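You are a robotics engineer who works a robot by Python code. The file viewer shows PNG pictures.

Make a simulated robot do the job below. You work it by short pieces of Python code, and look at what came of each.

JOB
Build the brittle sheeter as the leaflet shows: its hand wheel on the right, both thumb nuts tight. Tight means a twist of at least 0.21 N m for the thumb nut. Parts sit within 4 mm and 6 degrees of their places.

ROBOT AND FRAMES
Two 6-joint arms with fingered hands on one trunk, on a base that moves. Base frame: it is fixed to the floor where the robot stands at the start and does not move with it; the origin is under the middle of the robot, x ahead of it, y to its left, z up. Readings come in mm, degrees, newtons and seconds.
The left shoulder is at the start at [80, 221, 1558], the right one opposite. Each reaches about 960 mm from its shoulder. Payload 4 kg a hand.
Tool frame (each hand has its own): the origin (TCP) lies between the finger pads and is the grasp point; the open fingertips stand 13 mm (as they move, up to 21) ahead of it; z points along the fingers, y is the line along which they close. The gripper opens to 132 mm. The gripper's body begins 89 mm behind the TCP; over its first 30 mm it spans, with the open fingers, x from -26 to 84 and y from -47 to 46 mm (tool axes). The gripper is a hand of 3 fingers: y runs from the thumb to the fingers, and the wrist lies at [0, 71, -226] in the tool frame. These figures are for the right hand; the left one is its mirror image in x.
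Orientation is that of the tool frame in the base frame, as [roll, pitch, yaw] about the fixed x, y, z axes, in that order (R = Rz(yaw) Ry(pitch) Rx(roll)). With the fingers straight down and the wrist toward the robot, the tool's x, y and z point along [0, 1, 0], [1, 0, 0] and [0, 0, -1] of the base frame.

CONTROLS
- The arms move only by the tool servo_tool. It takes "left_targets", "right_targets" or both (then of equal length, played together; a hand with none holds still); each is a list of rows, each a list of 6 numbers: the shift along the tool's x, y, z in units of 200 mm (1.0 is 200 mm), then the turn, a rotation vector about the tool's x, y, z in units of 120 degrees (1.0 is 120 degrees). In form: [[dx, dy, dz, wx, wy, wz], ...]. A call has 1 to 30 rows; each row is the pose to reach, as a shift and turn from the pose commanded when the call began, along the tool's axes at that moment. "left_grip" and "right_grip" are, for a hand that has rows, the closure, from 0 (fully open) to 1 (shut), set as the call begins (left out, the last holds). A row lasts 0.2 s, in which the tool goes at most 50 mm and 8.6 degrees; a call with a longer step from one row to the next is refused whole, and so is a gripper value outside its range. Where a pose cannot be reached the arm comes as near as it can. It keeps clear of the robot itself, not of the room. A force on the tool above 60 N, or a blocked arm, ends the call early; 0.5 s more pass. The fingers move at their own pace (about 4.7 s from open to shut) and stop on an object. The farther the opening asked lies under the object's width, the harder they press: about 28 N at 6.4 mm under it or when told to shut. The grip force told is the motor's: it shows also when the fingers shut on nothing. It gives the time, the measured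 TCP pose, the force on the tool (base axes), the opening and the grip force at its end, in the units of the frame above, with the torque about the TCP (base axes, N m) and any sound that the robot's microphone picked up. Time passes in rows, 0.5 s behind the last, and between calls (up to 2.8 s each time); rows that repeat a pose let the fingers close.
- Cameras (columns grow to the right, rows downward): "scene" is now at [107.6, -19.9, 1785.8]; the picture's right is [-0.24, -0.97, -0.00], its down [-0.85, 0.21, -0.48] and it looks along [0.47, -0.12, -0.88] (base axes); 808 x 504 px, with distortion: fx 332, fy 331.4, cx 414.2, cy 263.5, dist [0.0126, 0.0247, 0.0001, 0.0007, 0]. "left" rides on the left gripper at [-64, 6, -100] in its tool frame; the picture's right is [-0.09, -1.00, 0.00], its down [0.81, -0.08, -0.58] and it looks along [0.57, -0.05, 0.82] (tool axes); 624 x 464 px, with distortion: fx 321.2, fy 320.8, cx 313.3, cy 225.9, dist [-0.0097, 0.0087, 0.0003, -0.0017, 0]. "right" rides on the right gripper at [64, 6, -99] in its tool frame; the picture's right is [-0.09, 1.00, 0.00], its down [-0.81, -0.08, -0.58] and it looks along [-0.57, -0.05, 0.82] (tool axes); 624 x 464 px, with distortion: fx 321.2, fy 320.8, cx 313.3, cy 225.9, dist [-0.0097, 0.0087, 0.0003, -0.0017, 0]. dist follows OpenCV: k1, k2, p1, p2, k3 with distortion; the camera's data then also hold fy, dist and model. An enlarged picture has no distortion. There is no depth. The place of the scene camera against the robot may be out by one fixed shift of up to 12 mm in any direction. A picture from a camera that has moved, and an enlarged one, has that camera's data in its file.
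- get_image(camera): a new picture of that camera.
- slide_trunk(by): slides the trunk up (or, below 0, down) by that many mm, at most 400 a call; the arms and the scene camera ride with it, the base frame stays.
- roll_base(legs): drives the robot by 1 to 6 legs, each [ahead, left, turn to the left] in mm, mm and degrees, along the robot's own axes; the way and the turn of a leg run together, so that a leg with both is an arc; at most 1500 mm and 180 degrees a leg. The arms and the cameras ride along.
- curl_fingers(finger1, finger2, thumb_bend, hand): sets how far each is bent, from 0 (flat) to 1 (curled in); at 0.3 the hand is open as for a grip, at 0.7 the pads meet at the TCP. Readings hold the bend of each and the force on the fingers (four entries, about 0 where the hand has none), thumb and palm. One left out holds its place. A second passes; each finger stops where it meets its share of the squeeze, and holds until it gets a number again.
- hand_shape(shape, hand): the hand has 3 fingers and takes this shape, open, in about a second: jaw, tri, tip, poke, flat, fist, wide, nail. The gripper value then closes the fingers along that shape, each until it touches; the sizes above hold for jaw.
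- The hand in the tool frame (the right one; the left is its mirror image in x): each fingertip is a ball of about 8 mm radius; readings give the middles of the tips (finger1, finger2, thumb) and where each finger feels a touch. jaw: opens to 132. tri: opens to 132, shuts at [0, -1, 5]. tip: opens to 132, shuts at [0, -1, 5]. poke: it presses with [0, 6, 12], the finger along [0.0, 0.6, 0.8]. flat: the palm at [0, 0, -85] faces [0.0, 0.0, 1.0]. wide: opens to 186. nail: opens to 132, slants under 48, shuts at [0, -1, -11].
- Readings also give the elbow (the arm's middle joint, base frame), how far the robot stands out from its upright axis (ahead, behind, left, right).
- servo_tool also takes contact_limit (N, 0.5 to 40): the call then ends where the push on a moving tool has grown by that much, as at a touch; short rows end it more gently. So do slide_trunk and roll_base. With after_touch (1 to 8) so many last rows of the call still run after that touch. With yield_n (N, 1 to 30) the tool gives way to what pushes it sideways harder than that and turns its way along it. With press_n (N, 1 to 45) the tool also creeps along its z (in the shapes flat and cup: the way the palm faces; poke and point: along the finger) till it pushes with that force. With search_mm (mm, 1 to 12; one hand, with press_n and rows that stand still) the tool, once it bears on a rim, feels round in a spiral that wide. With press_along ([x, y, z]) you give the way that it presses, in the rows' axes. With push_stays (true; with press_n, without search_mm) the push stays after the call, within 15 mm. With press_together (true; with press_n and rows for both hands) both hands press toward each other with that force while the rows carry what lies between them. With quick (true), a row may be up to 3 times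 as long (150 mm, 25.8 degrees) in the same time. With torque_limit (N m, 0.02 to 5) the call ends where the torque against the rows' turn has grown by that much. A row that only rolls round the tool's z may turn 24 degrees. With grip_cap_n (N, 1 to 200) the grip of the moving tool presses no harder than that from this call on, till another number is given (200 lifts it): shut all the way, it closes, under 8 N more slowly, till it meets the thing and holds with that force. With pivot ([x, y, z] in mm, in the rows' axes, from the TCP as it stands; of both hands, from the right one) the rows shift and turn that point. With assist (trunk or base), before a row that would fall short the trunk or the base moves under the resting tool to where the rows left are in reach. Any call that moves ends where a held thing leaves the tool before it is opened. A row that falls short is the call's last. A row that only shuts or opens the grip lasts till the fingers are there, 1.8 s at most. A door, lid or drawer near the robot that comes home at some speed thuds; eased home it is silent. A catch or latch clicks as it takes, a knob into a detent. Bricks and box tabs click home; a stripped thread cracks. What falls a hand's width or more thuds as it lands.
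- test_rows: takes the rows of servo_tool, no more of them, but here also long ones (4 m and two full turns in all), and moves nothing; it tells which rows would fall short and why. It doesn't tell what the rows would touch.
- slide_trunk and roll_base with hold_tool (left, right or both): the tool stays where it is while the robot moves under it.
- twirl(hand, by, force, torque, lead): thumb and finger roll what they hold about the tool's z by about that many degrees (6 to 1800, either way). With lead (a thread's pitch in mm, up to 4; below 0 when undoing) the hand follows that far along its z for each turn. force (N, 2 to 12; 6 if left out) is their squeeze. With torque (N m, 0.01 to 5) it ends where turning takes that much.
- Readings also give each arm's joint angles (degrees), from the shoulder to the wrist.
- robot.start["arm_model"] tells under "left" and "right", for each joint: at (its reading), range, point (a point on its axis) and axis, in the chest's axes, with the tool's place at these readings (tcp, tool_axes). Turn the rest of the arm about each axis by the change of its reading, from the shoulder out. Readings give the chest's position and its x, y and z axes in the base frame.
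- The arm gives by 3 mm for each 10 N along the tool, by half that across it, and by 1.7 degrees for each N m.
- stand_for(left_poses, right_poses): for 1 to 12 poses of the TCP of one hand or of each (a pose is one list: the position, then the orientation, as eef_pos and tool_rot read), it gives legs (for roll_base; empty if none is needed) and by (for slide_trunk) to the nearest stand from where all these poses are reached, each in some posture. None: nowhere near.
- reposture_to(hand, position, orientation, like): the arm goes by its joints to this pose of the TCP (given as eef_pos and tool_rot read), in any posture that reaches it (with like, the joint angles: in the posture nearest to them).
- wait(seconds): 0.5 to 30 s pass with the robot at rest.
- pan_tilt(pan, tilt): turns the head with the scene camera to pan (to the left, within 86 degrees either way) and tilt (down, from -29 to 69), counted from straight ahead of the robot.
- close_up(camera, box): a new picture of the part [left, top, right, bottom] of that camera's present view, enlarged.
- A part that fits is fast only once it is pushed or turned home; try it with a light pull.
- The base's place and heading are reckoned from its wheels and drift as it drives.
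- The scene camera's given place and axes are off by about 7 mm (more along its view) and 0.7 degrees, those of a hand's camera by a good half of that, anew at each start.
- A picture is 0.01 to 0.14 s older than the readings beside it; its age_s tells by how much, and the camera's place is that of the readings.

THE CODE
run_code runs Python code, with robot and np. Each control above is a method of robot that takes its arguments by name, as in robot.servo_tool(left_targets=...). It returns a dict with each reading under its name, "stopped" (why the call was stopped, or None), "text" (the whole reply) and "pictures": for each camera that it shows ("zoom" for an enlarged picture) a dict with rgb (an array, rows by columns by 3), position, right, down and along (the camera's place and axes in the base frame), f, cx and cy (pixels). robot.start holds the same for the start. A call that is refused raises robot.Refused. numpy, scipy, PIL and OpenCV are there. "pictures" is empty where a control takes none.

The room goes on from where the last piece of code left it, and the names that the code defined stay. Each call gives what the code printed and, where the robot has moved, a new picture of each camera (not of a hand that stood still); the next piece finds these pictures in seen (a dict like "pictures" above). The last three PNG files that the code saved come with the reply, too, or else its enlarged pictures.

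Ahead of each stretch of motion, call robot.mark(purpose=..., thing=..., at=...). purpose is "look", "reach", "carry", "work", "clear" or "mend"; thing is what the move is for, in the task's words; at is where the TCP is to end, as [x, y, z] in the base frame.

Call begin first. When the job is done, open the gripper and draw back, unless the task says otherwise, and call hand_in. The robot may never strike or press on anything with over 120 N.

Request:
begin()

```text
The code runs in /workdir/runs/start0.
clock: 0.0
left_eef_pos: [680.6, 49.9, 1136.6]
left_tool_rot: [-179.8, -0.2, 90.0]
left_ft_force: [0.2, -0.1, -0.8]
left_moment: [0.01, -0.02, 0.0]
left_opening: 131.7
left_grip_force: 0.0
left_shape: jaw
left_bend: [0.3, 0.3, 0.3]
left_finger forces: [0.1, 0.1, 0.0, 0.0, 0.1, 0.0]
left_fingertips: [[-11.6, 74.0, 5.1], [11.2, 74.1, 5.0], [-0.3, -74.8, 5.3]]
left_joint angles: [-14.3, 73.5, 0.0, 1.4, 10.0, -113.9, 15.1]
left_elbow: [439.5, 130.0, 1489.4]
right_eef_pos: [162.8, -521.7, 941.8]
right_tool_rot: [-179.8, 0.0, 89.9]
right_ft_force: [0.3, -0.4, 0.2]
right_moment: [-0.01, 0.01, 0.02]
right_opening: 132.0
right_grip_force: 0.1
right_shape: jaw
right_bend: [0.3, 0.3, 0.3]
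right_finger forces: [0.0, 0.0, 0.0, 0.0, 0.0, 0.0]
right_fingertips: [[11.7, 74.2, 4.7], [-12.3, 74.1, 5.7], [0.6, -74.8, 4.2]]
right_joint angles: [63.3, -7.0, 0.0, 101.1, -37.6, -110.1, -71.5]
right_elbow: [74.8, -215.2, 1180.0]
trunk travel left (down, up): [-811.0, 29.0]
robot x, y, heading: [-1.1, -0.4, 0.1]
stands out: [814.0, 290.0, 306.0, 571.0]
chest position: [4.7, -1.7, 1557.9]
chest axes: [[1.0, 0.0, -0.0026], [0.0, 1.0, 0.001], [0.0026, -0.001, 1.0]]
head pan, tilt: [-14.0, 61.0]
at 0 s; pictures: scene, right, left
```

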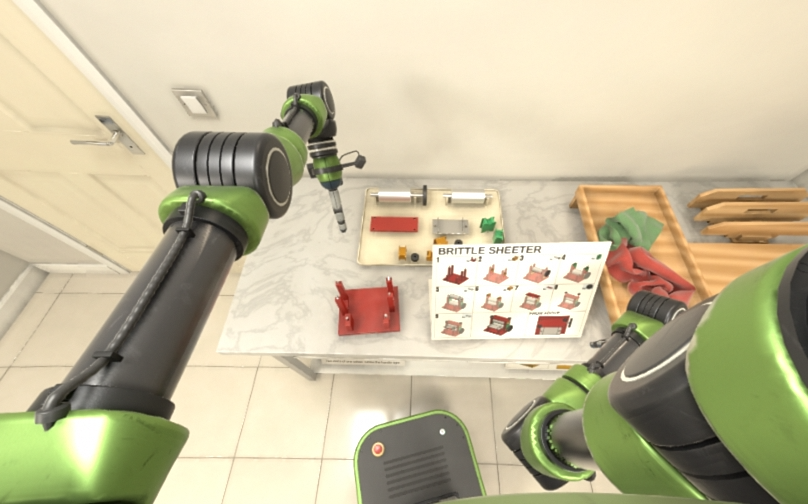

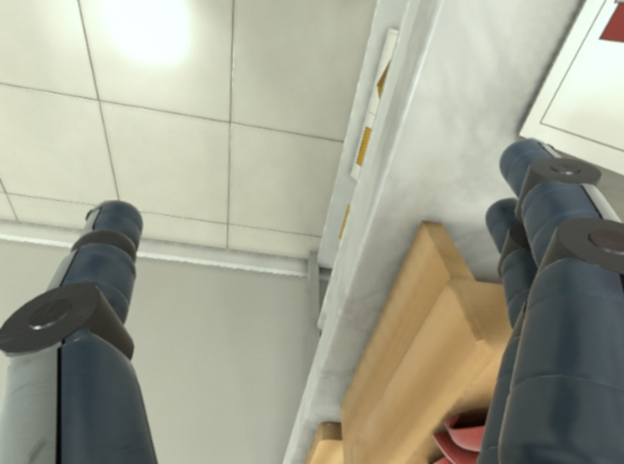

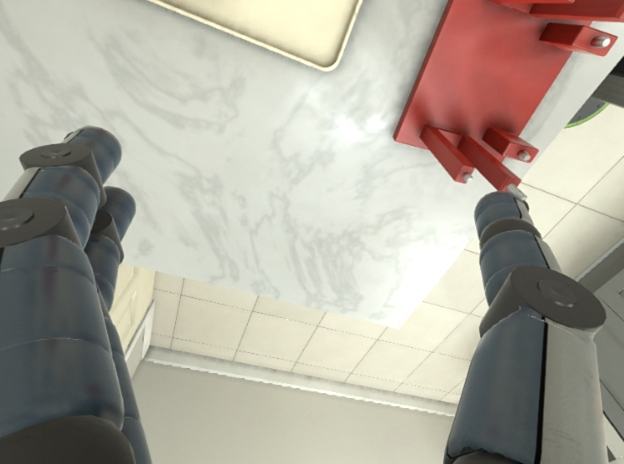

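```python
from PIL import Image
import cv2, os, json
print(os.getcwd())
print(robot.start.keys())
def zoom(cam, box, name):
    r = robot.close_up(camera=cam, box=box)
    p = r['pictures']['zoom']
    Image.fromarray(p['rgb']).save(name)
    return p
z1=zoom('scene',[425,235,620,345],'leaf.png')
z2=zoom('scene',[350,175,515,275],'tray.png')
z3=zoom('scene',[320,265,420,345],'base.png')
print({k:(v if k!='rgb' else v.shape) for k,v in z1.items()})
```

```text
/workdir/runs/start0
dict_keys(['stopped', 'text', 'clock', 'left_eef_pos', 'left_tool_rot', 'left_ft_force', 'left_moment', 'left_opening', 'left_grip_force', 'left_shape', 'left_bend', 'left_finger forces', 'left_fingertips', 'left_joint angles', 'left_elbow', 'right_eef_pos', 'right_tool_rot', 'right_ft_force', 'right_moment', 'right_opening', 'right_grip_force', 'right_shape', 'right_bend', 'right_finger forces', 'right_fingertips', 'right_joint angles', 'right_elbow', 'trunk travel left (down, up)', 'robot x, y, heading', 'stands out', 'chest position', 'chest axes', 'head pan, tilt', 'pictures', 'arm_model'])
{'position': array([ 107.6,  -19.9, 1785.8]), 'right': array([-2.416e-01, -9.704e-01, -3.000e-04]), 'down': array([-0.8502,  0.2119, -0.482 ]), 'along': array([ 0.4678, -0.1162, -0.8762]), 'f': 1389.5, 'cx': -45.1, 'cy': 142.3, 'age_s': 0.103, 'rgb': (507, 808, 3)}
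at 0 s; pictures: leaf.png, tray.png, base.png
```

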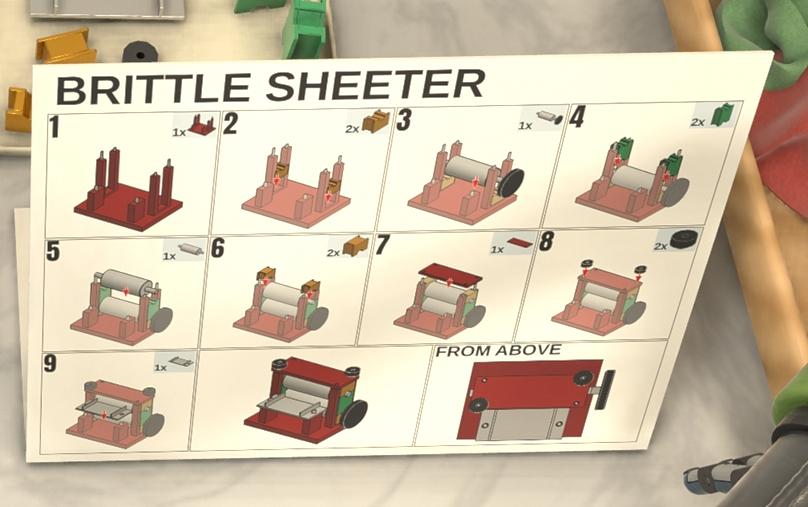

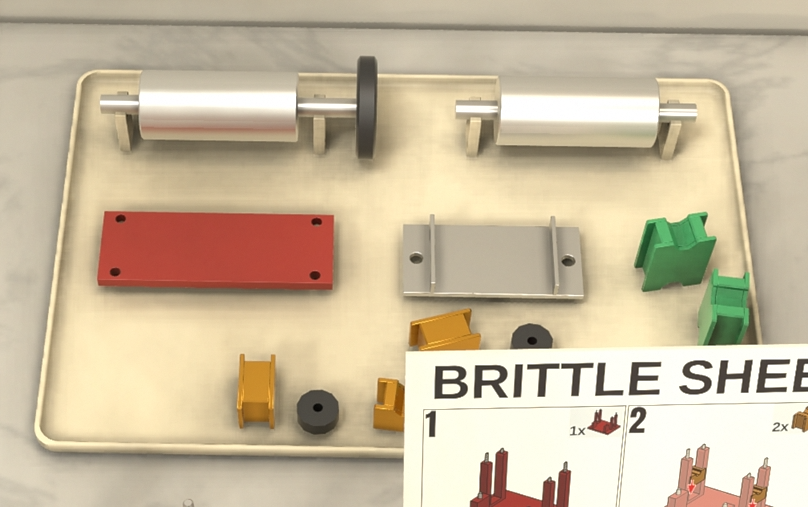

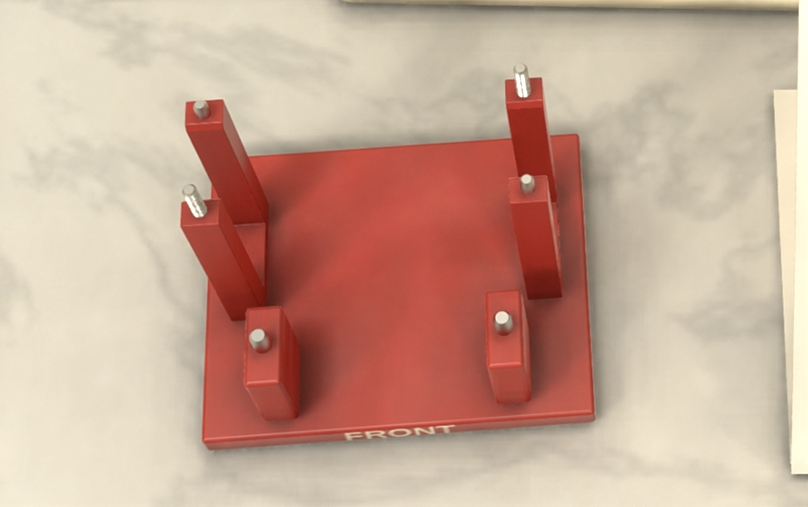

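```python
z=zoom('scene',[432,252,522,292],'a.png')
z=zoom('scene',[512,250,602,290],'b.png')
z=zoom('scene',[430,282,520,318],'c.png')
print(z['f'])
```

```text
2989.0
at 0 s; pictures: a.png, b.png, c.png
```

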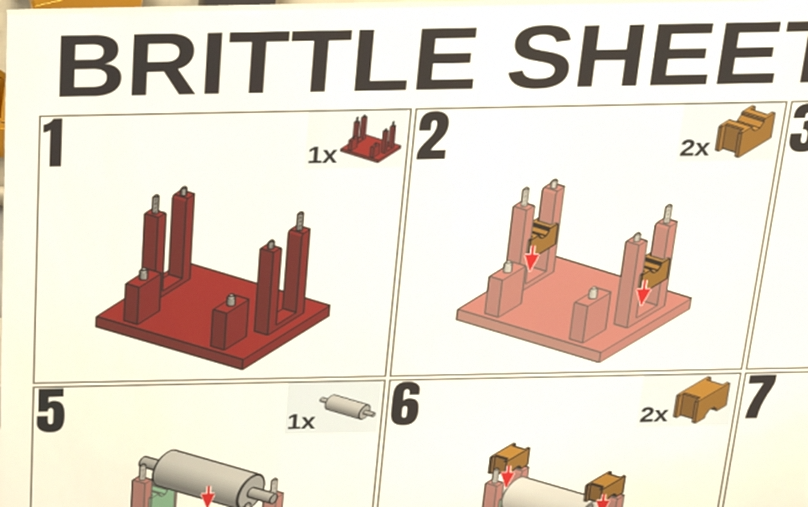

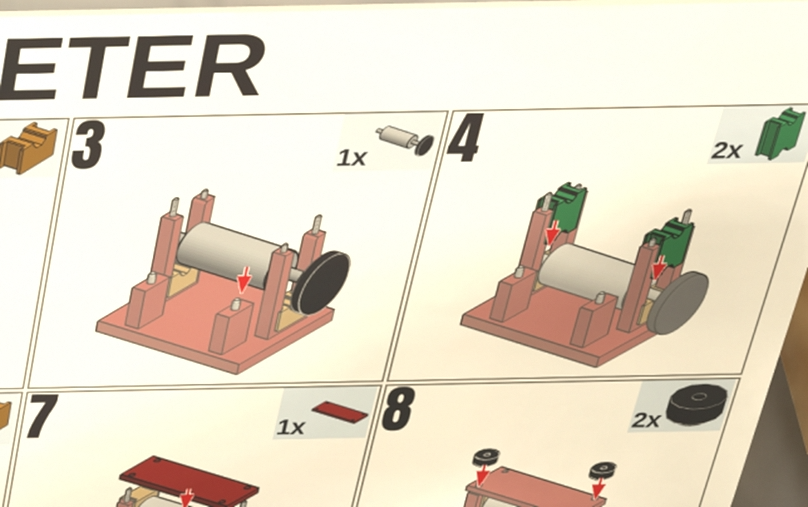

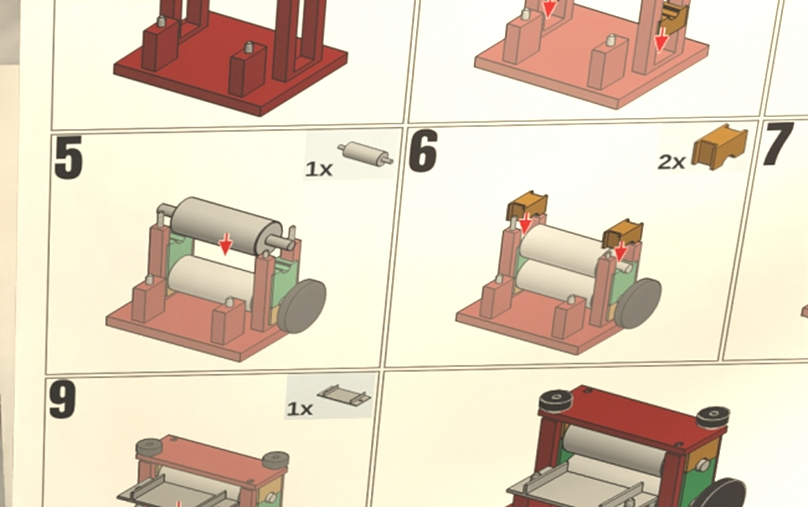

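```python
z=zoom('scene',[508,280,598,316],'a.png')
z=zoom('scene',[430,308,520,344],'b.png')
z=zoom('scene',[505,306,595,342],'c.png')
print(z['f'])
```

```text
3016.8
at 0 s; pictures: a.png, b.png, c.png
```

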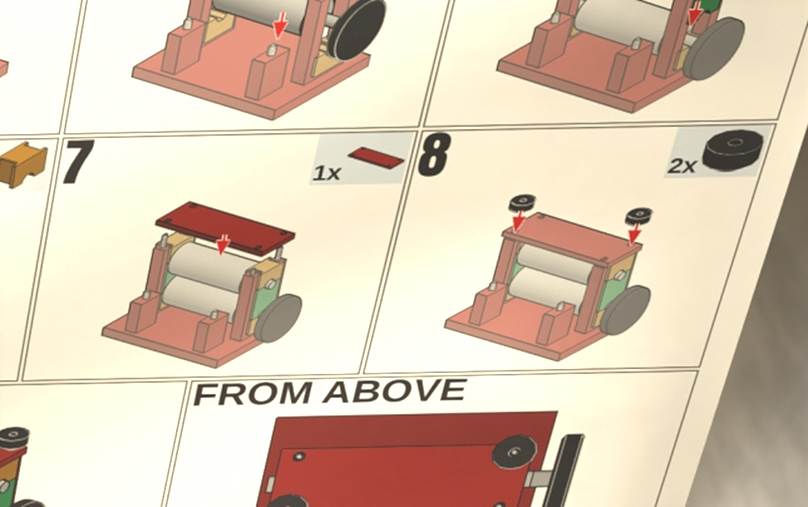

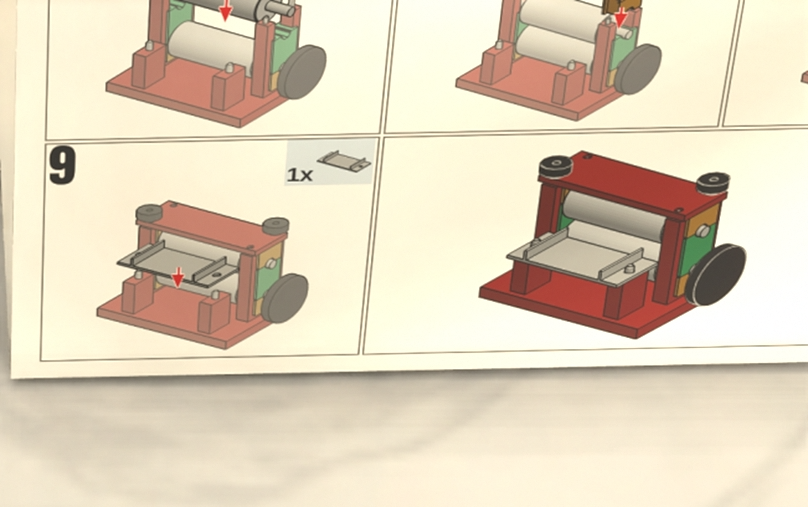

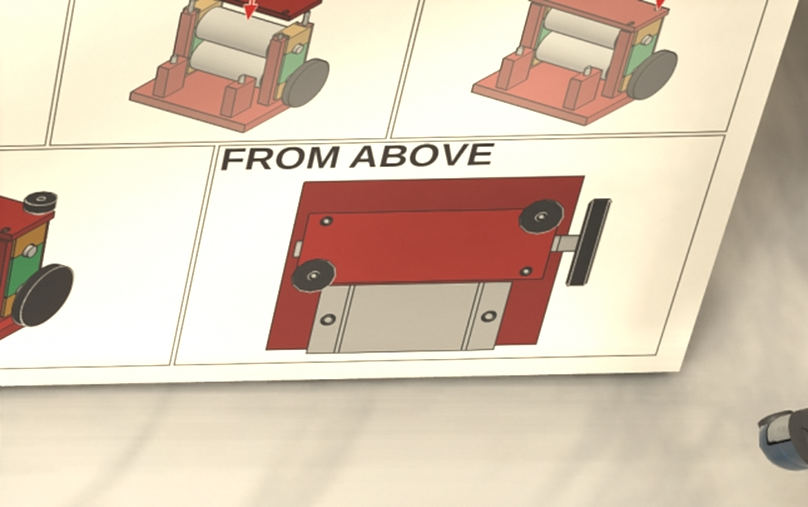

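```python
z=zoom('scene',[492,254,532,279],'a.png')
z=zoom('scene',[572,250,612,275],'b.png')
z=zoom('scene',[482,282,522,307],'c.png')
```

```text
at 0 s; pictures: a.png, b.png, c.png
```

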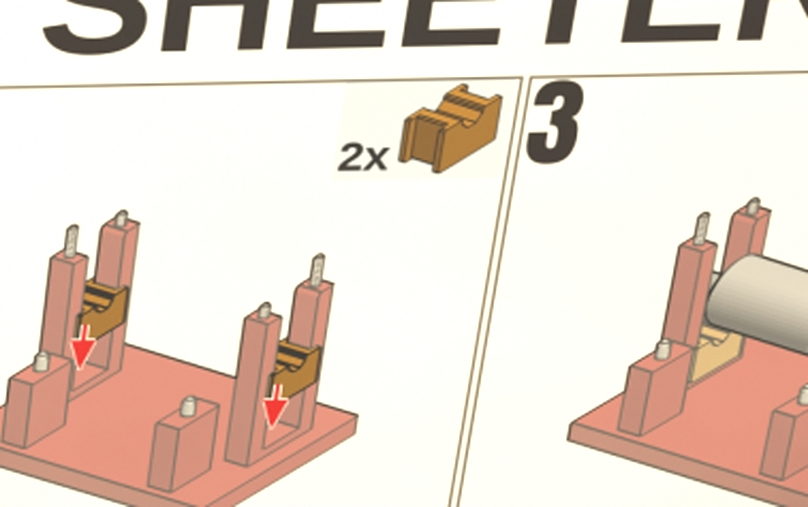

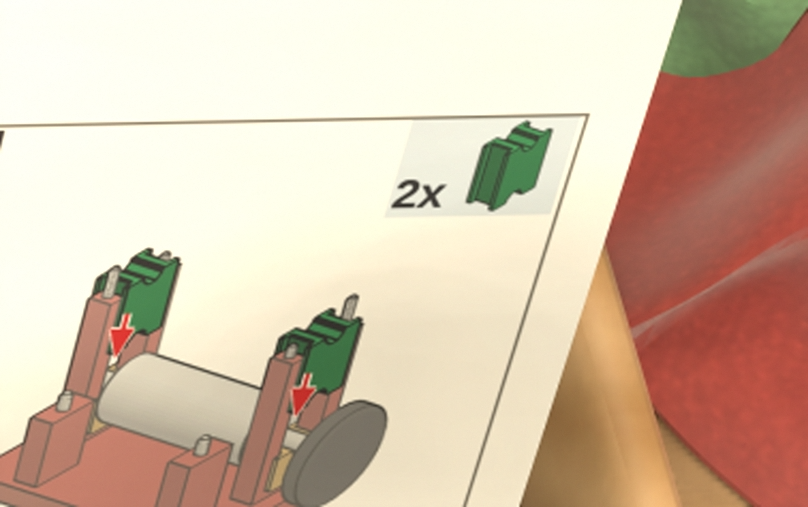

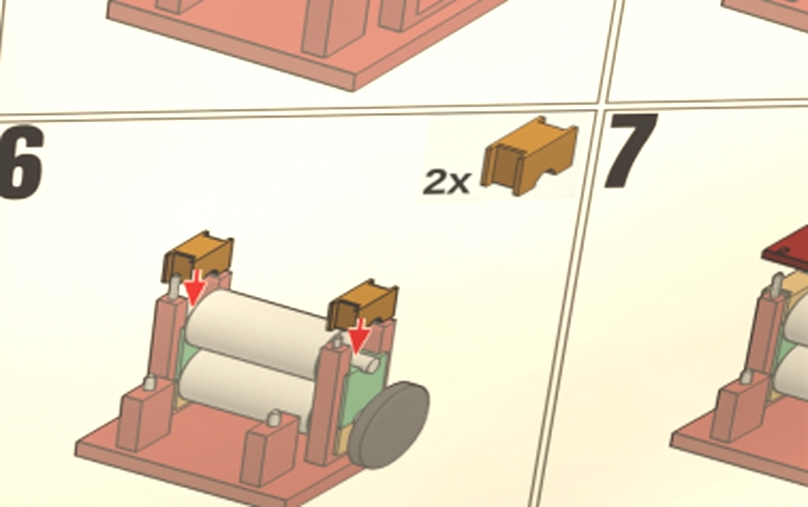

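```python
z=zoom('scene',[390,232,450,270],'a.png')
z=zoom('scene',[455,210,515,248],'b.png')
z=zoom('scene',[420,210,480,248],'c.png')
```

```text
at 0 s; pictures: a.png, b.png, c.png
```

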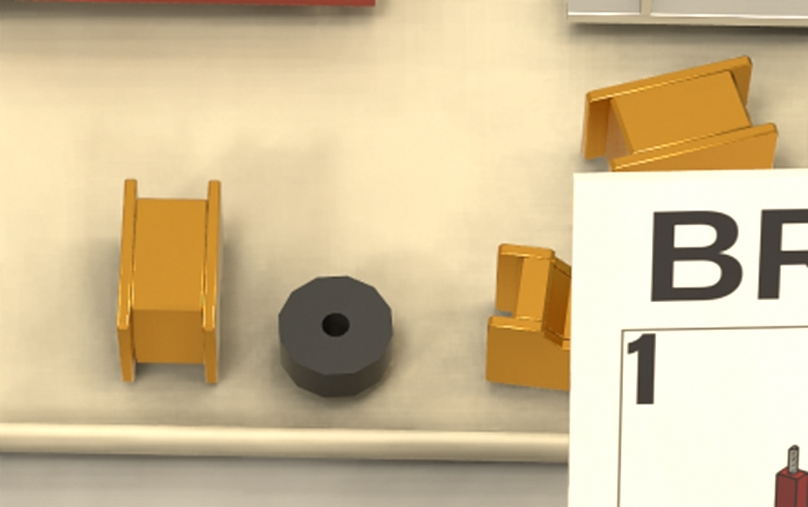

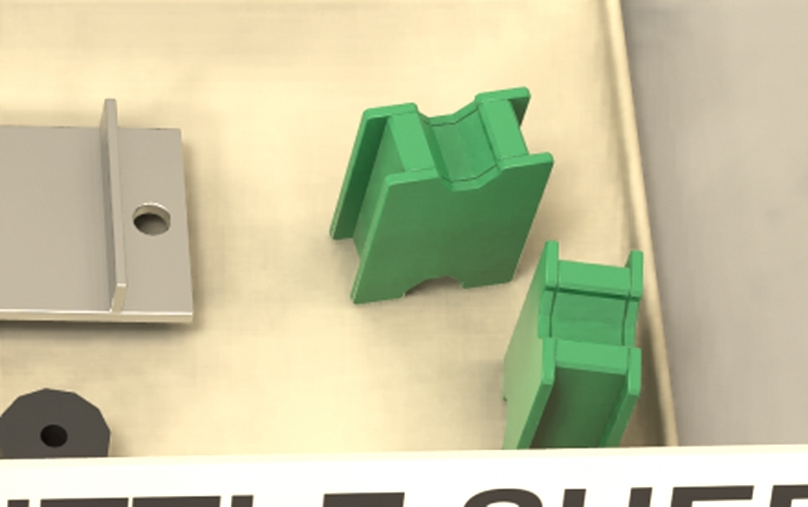

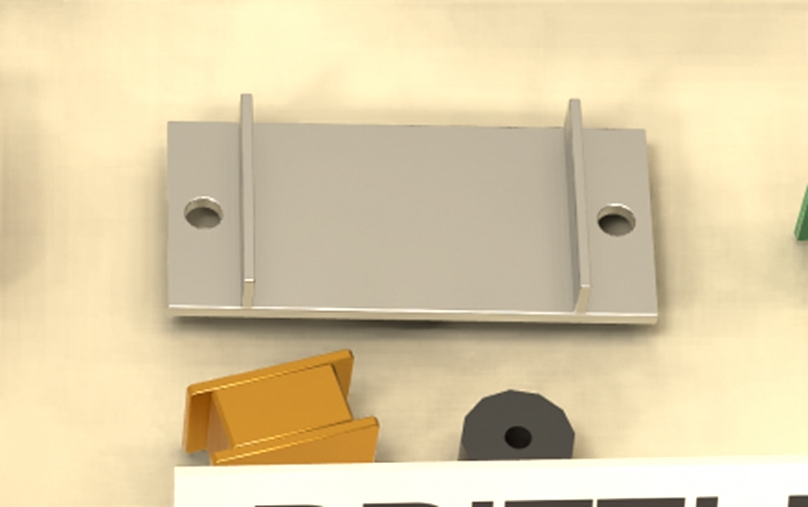

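```python
from scipy.spatial.transform import Rotation as Rot
from scipy.optimize import least_squares
np.set_printoptions(precision=2, suppress=True, linewidth=160)
for c,p in robot.start['pictures'].items():
    print(c,{k:(v if k!='rgb' else v.shape) for k,v in p.items()})
print(robot.start['arm_model'])
def camR(p): return np.array([p['right'],p['down'],p['along']],float).T
def ray(p,u,v):
    fx=p['f']; fy=p.get('fy',fx)
    if p.get('dist') is not None:
        K=np.array([[fx,0,p['cx']],[0,fy,p['cy']],[0,0,1]])
        xy=cv2.undistortPoints(np.array([[[u,v]]],float),K,np.array(p['dist'],float))[0,0]
    else:
        xy=[(u-p['cx'])/fx,(v-p['cy'])/fy]
    d=camR(p)@np.array([xy[0],xy[1],1.0]); return np.array(p['position'],float), d/np.linalg.norm(d)
def proj(p,X):
    X=np.atleast_2d(np.array(X,float)); c=(X-np.array(p['position']))@camR(p)
    fx=p['f']; fy=p.get('fy',fx)
    if p.get('dist') is not None:
        K=np.array([[fx,0,p['cx']],[0,fy,p['cy']],[0,0,1]])
        return cv2.projectPoints(c,np.zeros(3),np.zeros(3),K,np.array(p['dist'],float))[0][:,0]
    return np.stack([fx*c[:,0]/c[:,2]+p['cx'],fy*c[:,1]/c[:,2]+p['cy']],1)
def onz(p,u,v,z):
    o,d=ray(p,u,v); return o+d*(z-o[2])/d[2]
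def tri(obs):
    A=np.zeros((3,3));b=np.zeros(3);rs=[]
    for p,u,v in obs:
        o,d=ray(p,u,v); M=np.eye(3)-np.outer(d,d); A+=M; b+=M@o; rs.append((o,M))
    X=np.linalg.solve(A,b); return X,[round(float(np.linalg.norm(M@(X-o))),1) for o,M in rs]
S_base=z3; S_tray=z2; S_leaf=z1
L0a=zoom('left',[380,0,624,210],'a.png')
L0b=zoom('left',[230,0,430,150],'b.png')
R0a=zoom('right',[420,0,624,200],'c.png')
```

```text
scene {'position': array([ 107.6,  -19.9, 1785.8]), 'right': array([-0.24, -0.97, -0.  ]), 'down': array([-0.85,  0.21, -0.48]), 'along': array([ 0.47, -0.12, -0.88]), 'f': 332.0, 'cx': 414.2, 'cy': 263.5, 'fy': 331.4, 'dist': array([0.01, 0.02, 0.  , 0.  , 0.  ]), 'model': 'radial', 'age_s': 0.103, 'rgb': (504, 808, 3)}
right {'position': array([ 168.6, -457.9, 1041.9]), 'right': array([ 1.  , -0.09, -0.  ]), 'down': array([-0.07, -0.81,  0.58]), 'along': array([-0.05, -0.57, -0.82]), 'f': 321.2, 'cx': 313.3, 'cy': 225.9, 'fy': 320.8, 'dist': array([-0.01,  0.01,  0.  , -0.  ,  0.  ]), 'model': 'radial', 'age_s': 0.111, 'rgb': (464, 624, 3)}
left {'position': array([ 687.2,  -14.8, 1235.3]), 'right': array([-1.  , -0.09,  0.01]), 'down': array([-0.07,  0.81,  0.58]), 'along': array([-0.06,  0.57, -0.82]), 'f': 321.2, 'cx': 313.3, 'cy': 225.9, 'fy': 320.8, 'dist': array([-0.01,  0.01,  0.  , -0.  ,  0.  ]), 'model': 'radial', 'age_s': 0.088, 'rgb': (464, 624, 3)}
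{'left': {'at': [-14.28, 73.55, 0.0, 1.37, 9.96, -113.86, 15.09], 'range': [[-107.0, 107.0], [-66.0, 124.0], [0.0, 0.0], [2.0, 147.0], [-164.0, 164.0], [-115.0, 115.0], [-172.0, 172.0]], 'point': [[75.7, 222.5, 103.7], [76.0, 222.4, 0.1], [180.6, 195.8, -31.5], [435.1, 131.0, -68.7], [528.1, 107.3, -133.5], [745.9, 51.9, -193.4], [700.9, 51.9, -247.1]], 'axis': [[-0.0026, 0.001, 1.0], [-0.2466, -0.9691, 0.0003], [0.0, 0.0, 0.0], [-0.2466, -0.9691, 0.0003], [-0.9364, 0.2384, 0.2576], [-0.1997, -0.9655, 0.1674], [0.6426, -0.0001, 0.7662]], 'slides': [False, False, False, False, False, False, False], 'tcp': [675.2, 51.9, -419.1], 'tool_axes': [[0.0003, 1.0, -0.0001], [1.0, -0.0003, 0.0002], [0.0002, -0.0001, -1.0]]}, 'right': {'at': [63.26, -7.0, 0.0, 101.13, -37.59, -110.05, -71.52], 'range': [[-107.0, 107.0], [-66.0, 124.0], [0.0, 0.0], [2.0, 147.0], [-164.0, 164.0], [-115.0, 115.0], [-172.0, 172.0]], 'point': [[75.7, -219.2, 104.2], [76.0, -219.3, 0.6], [70.1, -207.1, -111.1], [73.3, -212.5, -376.3], [123.8, -312.4, -406.0], [228.1, -519.5, -388.8], [183.3, -519.6, -442.6]], 'axis': [[0.0026, -0.001, -1.0], [-0.8931, -0.4499, -0.0018], [0.0, 0.0, 0.0], [-0.8931, -0.4499, -0.0018], [0.4486, -0.8907, 0.074], [-0.729, -0.3167, 0.6069], [-0.6395, -0.001, -0.7688]], 'slides': [False, False, False, False, False, False, False], 'tcp': [158.3, -519.8, -614.7], 'tool_axes': [[-0.0004, 1.0, -0.001], [1.0, 0.0004, 0.0042], [0.0042, -0.001, -1.0]]}}
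at 0 s; pictures: a.png, b.png, c.png
```

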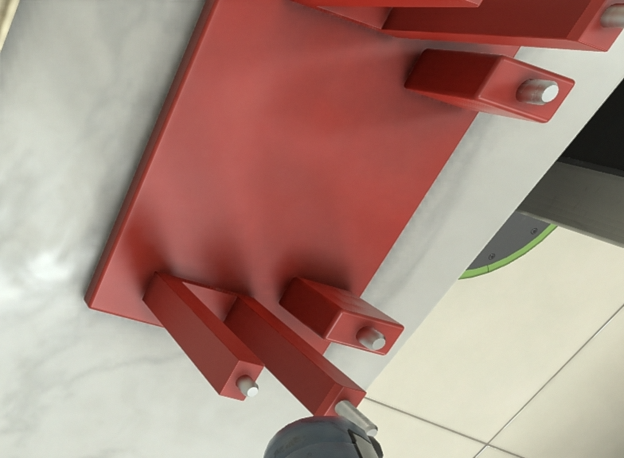

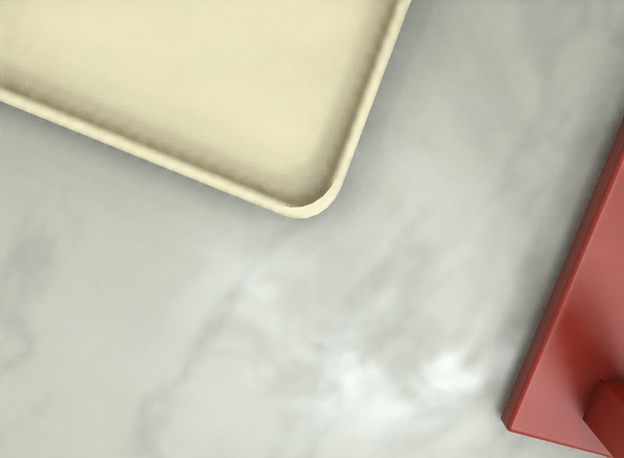

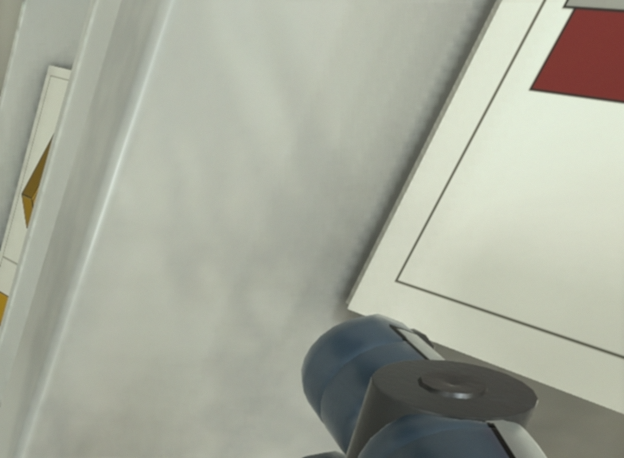

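```python
for n,a,b in [('LB pin',(252,391),(200,104)),('LF stud',(371,431),(189,189)),('L small',(378,343),(258,336)),('R small',(550,94),(502,317)),
              ('Lsmall corner FL',(386,354),(246,383)),('Lsmall corner FR',(404,326),(279,382)),('Rsmall FR',(575,82),(524,364)),('Rsmall FL',(548,122),(489,365)),('LB post BL',(220,394),(186,102)),('LB post FR',(262,366),(223,123))]:
    print(n,tri([(L0a,*a),(S_base,*b)]))
print('leaf',tri([(R0a,349,305),(S_leaf,648,449)]))
print('tray corner',tri([(L0b,318,208),(S_tray,42,443)]))
z=zoom('scene',[310,345,420,385],'a.png')
z=zoom('scene',[490,345,600,385],'b.png')
z=zoom('right',[300,10,440,260],'c.png')
```

```text
LB pin (array([535.84,  92.87, 982.29]), [7.5, 7.5])
LF stud (array([490.81,  99.92, 996.24]), [6.8, 6.8])
L small (array([449.99,  90.8 , 922.45]), [6.8, 6.8])
R small (array([431.71, -13.9 , 921.29]), [5.5, 5.5])
Lsmall corner FL (array([434.62, 100.2 , 911.14]), [6.7, 6.7])
Lsmall corner FR (array([431.87,  86.18, 909.65]), [6.3, 6.3])
Rsmall FR (array([413.3 , -18.73, 907.92]), [5.7, 5.7])
Rsmall FL (array([416.29,  -3.96, 909.14]), [5.6, 5.6])
LB post BL (array([543.18,  99.68, 973.17]), [7.4, 7.4])
LB post FR (array([529.82,  86.11, 971.81]), [7.7, 7.7])
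leaf (array([ 248.99, -510.29,  913.51]), [0.8, 0.8])
tray corner (array([656.86,  37.67, 840.95]), [7.6, 7.6])
at 0 s; pictures: a.png, b.png, c.png
```

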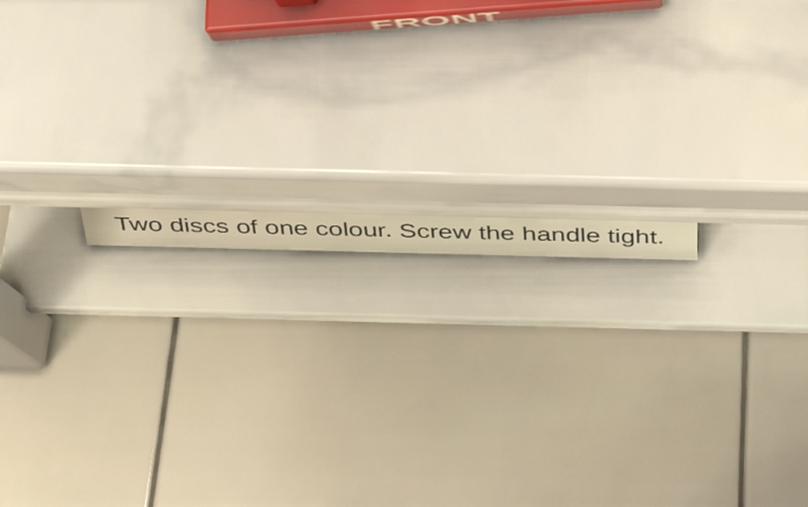

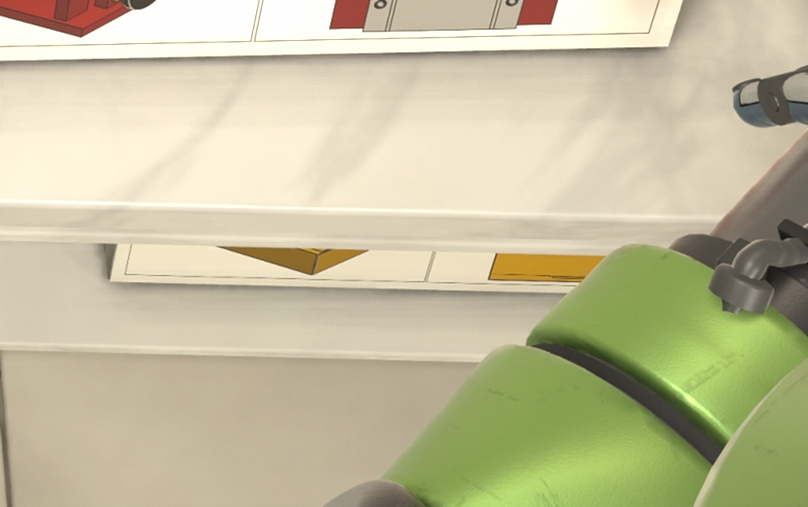

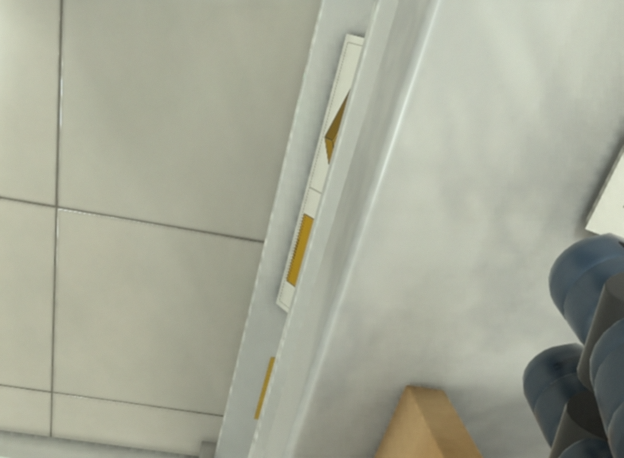

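```python
def Rm(rpy): return Rot.from_euler('xyz',rpy,degrees=True).as_matrix()
def rpy(R): return Rot.from_matrix(R).as_euler('xyz',degrees=True)
def pose(r,h): return np.array(r[h+'_eef_pos'],float), Rm(r[h+'_tool_rot'])
def tips(r,h):
    p,R=pose(r,h); return np.array(r[h+'_fingertips'])@R.T+p
def draw(p,name,pts=None,balls=None,lines=None,scale=1):
    im=p['rgb'].copy()
    if scale!=1: im=cv2.resize(im,None,fx=scale,fy=scale,interpolation=cv2.INTER_CUBIC)
    def P(uv): return tuple(int(round(((x+0.5)*scale-0.5)*16)) for x in np.clip(uv,-1e4,1e4))
    if pts is not None:
        for uv in proj(p,pts): cv2.circle(im,P(uv),2*16,(0,0,255),-1,cv2.LINE_AA,4)
    if balls is not None:
        for X in balls:
            o=np.array(p['position']); d=X-o; D=np.linalg.norm(d); d/=D
            a=np.cross(d,[0.3,0.2,1]); a/=np.linalg.norm(a); b=np.cross(d,a); r=8/np.sqrt(1-(8/D)**2)
            for t in np.linspace(0,2*np.pi,24,endpoint=False):
                cv2.circle(im,P(proj(p,X+r*(np.cos(t)*a+np.sin(t)*b))[0]),16,(255,0,0),-1,cv2.LINE_AA,4)
    if lines is not None:
        for a,b in lines:
            uv=proj(p,[a,b]); cv2.line(im,P(uv[0]),P(uv[1]),(0,255,255),1,cv2.LINE_AA,4)
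    Image.fromarray(im).save(name)
st=robot.start
S_lt=zoom('scene',[310,195,370,240],'a.png'); draw(S_lt,'a.png',balls=tips(st,'left'))
S_rt=zoom('scene',[570,325,630,365],'b.png'); draw(S_rt,'b.png',balls=tips(st,'right'))
draw(st['pictures']['left'],'c.png',balls=tips(st,'left'),scale=2)
```

```text
at 0 s; pictures: a.png, b.png, c.png
```

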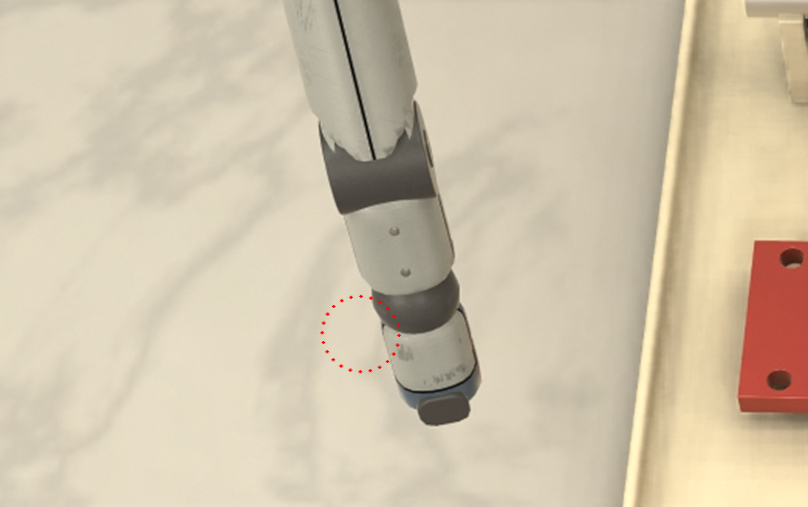

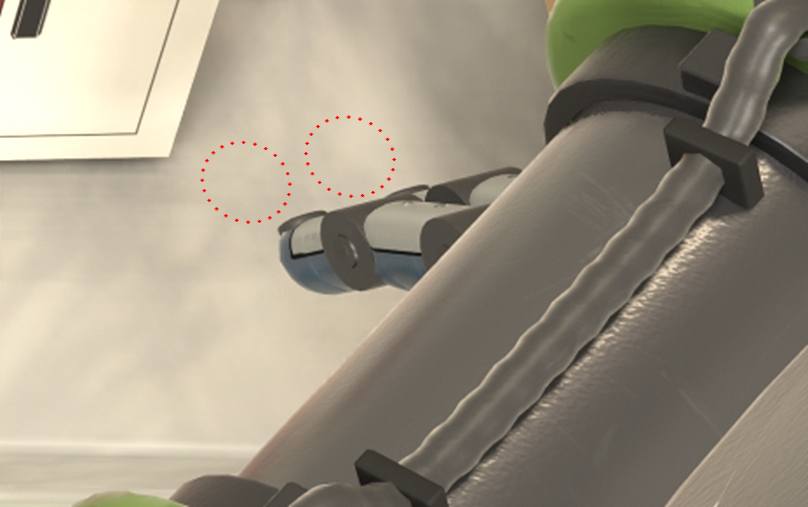

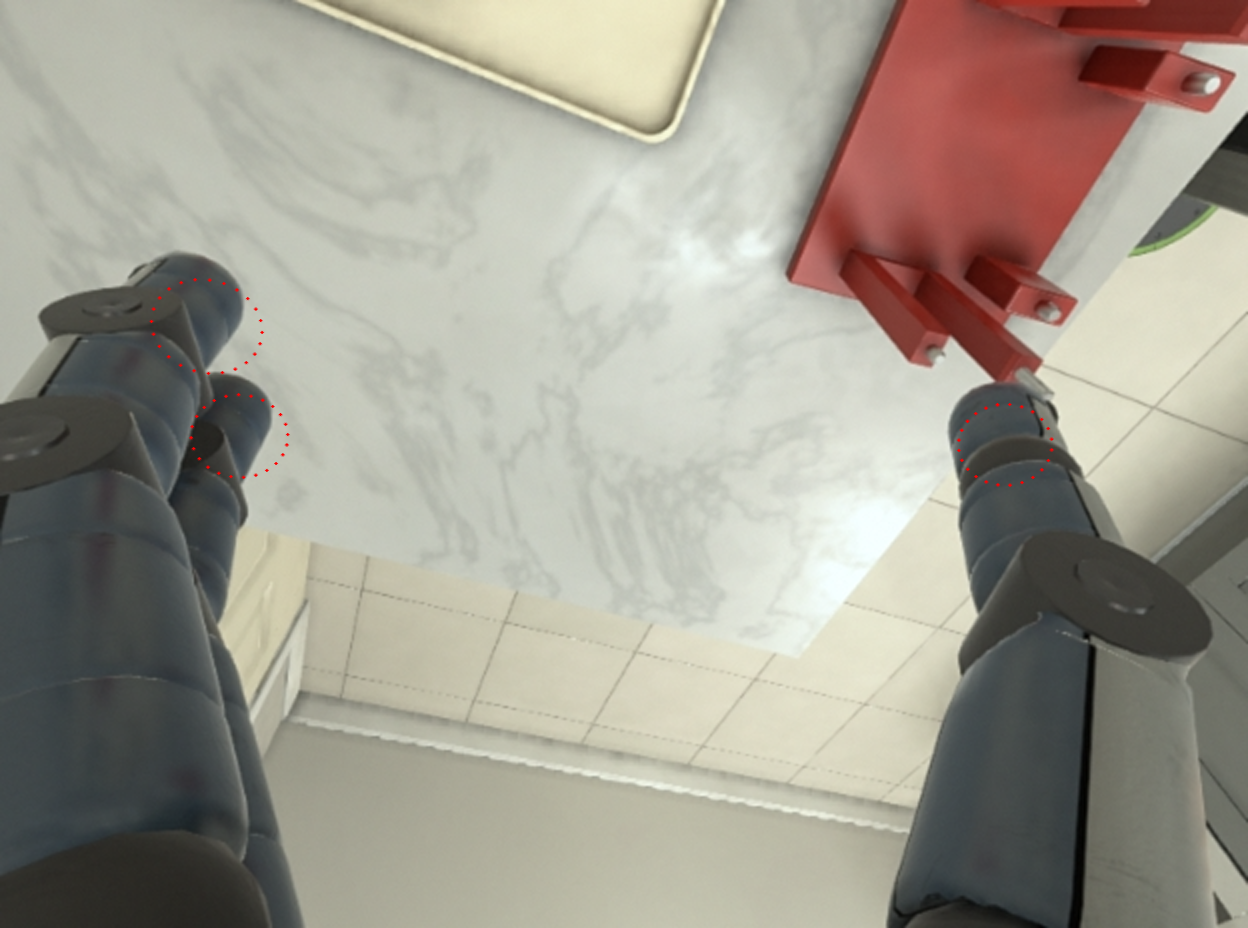

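```python
L_f=zoom('left',[50,110,170,250],'a.png'); L_t=zoom('left',[450,175,550,255],'b.png')
R_f=zoom('right',[470,120,590,260],'a.png'); R_t=zoom('right',[65,180,165,260],'b.png')
def grid(p,step=50):
    im=p['rgb'].copy()
    return im
for p,n,h in [(L_f,'lf','left'),(L_t,'lt','left'),(R_f,'rf','right'),(R_t,'rt','right')]:
    draw(p,'/tmp/'+n+'.jpg',balls=tips(st,h)); print(p['rgb'].shape,p['f'])
Image.fromarray(np.hstack([np.array(Image.open('/tmp/lf.jpg')),np.array(Image.open('/tmp/lt.jpg'))])).save('a.png')
Image.fromarray(np.hstack([np.array(Image.open('/tmp/rf.jpg')),np.array(Image.open('/tmp/rt.jpg'))])).save('b.png')
```

```text
(458, 624, 3) 1049.5
(458, 624, 3) 1829.3
(458, 624, 3) 1045.1
(458, 624, 3) 1838.8
at 0 s; pictures: a.png, b.png
```

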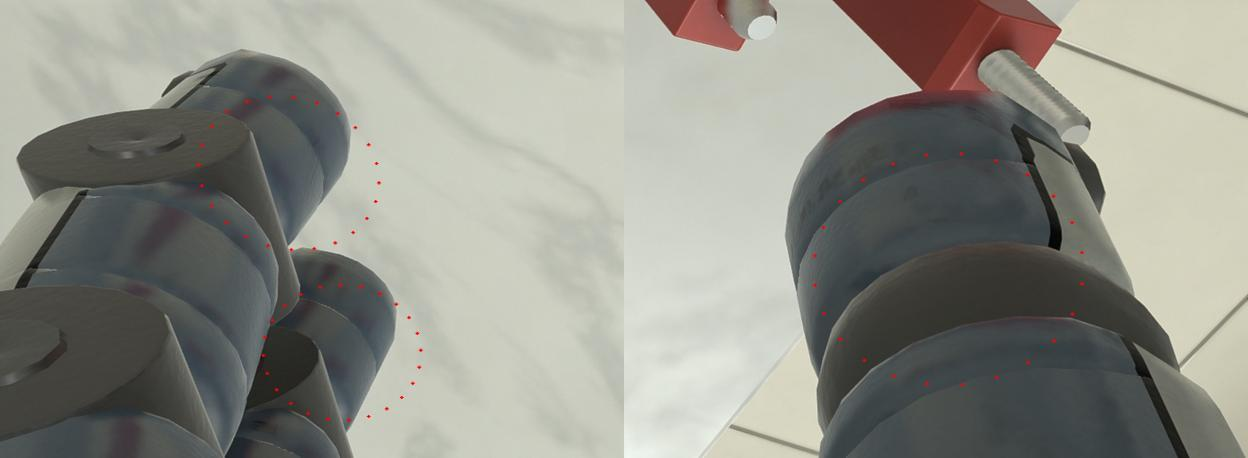

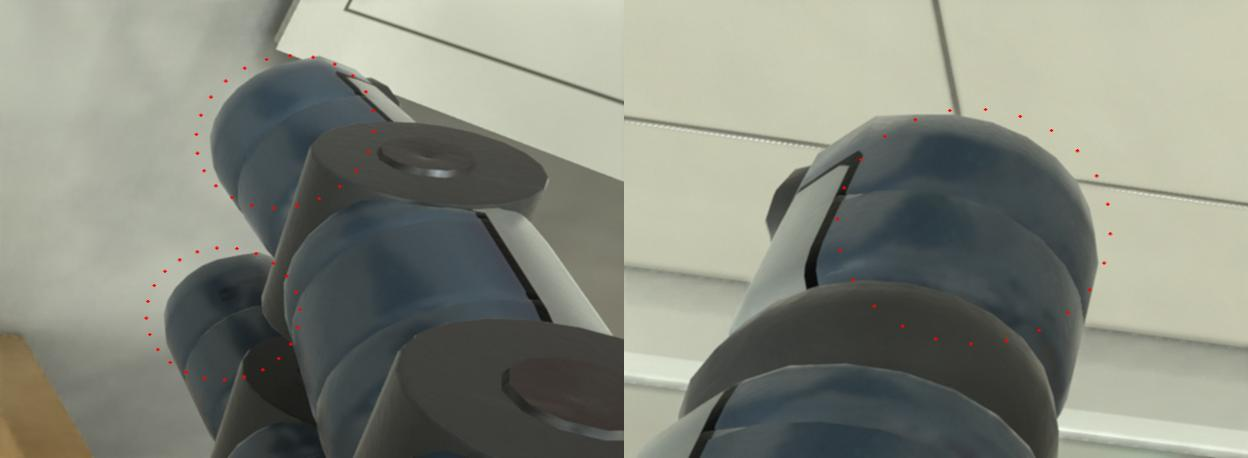

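```python
S_bl=zoom('scene',[322,278,382,312],'a.png')
S_br=zoom('scene',[360,273,420,310],'b.png')
S_bf=zoom('scene',[335,300,405,340],'c.png')
```

```text
at 0 s; pictures: a.png, b.png, c.png
```

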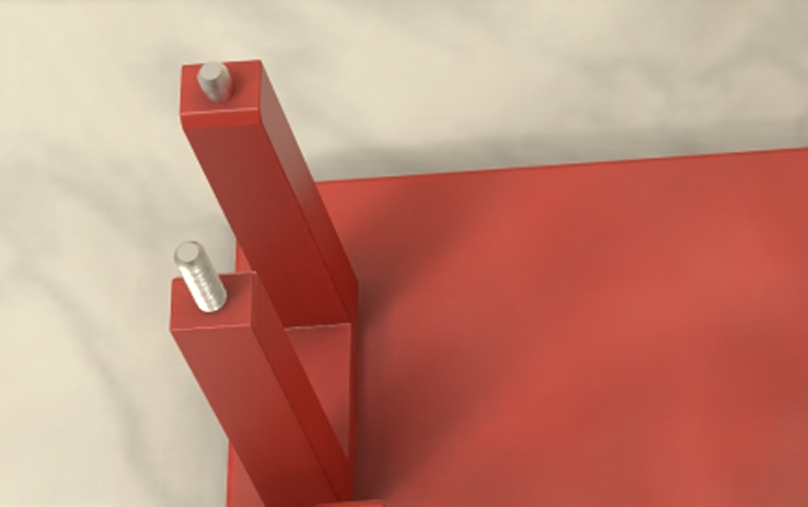

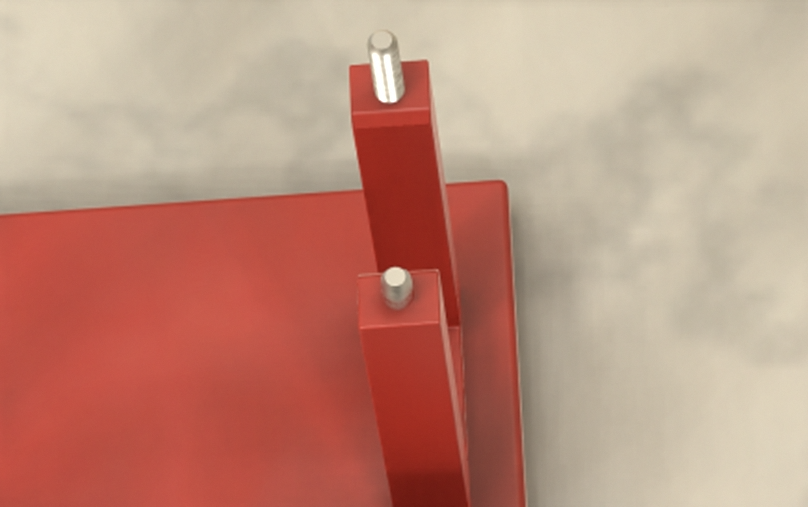

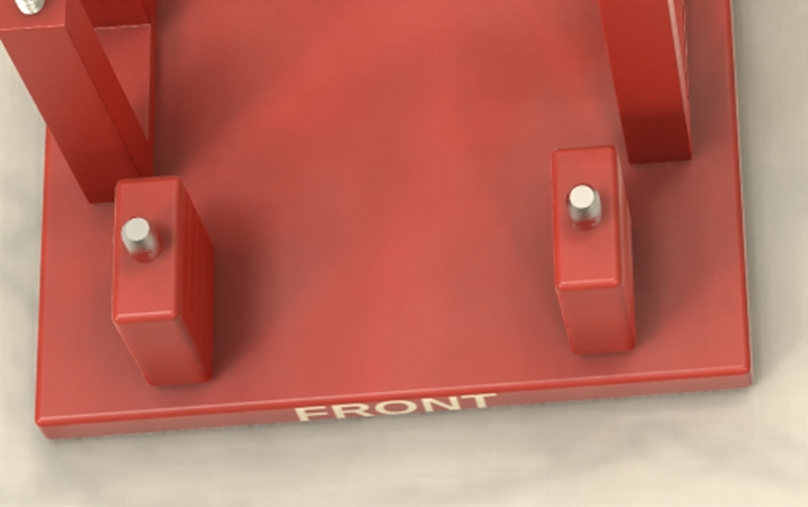

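```python
L0c=zoom('left',[440,115,545,205],'a.png')
L0d=zoom('left',[520,0,624,75],'b.png')
L0e=zoom('left',[385,100,490,175],'c.png')
for p,n in [(L0c,'a'),(L0d,'b'),(L0e,'c')]: draw(p,n+'.png',scale=2)
```

```text
at 0 s; pictures: a.png, b.png, c.png
```

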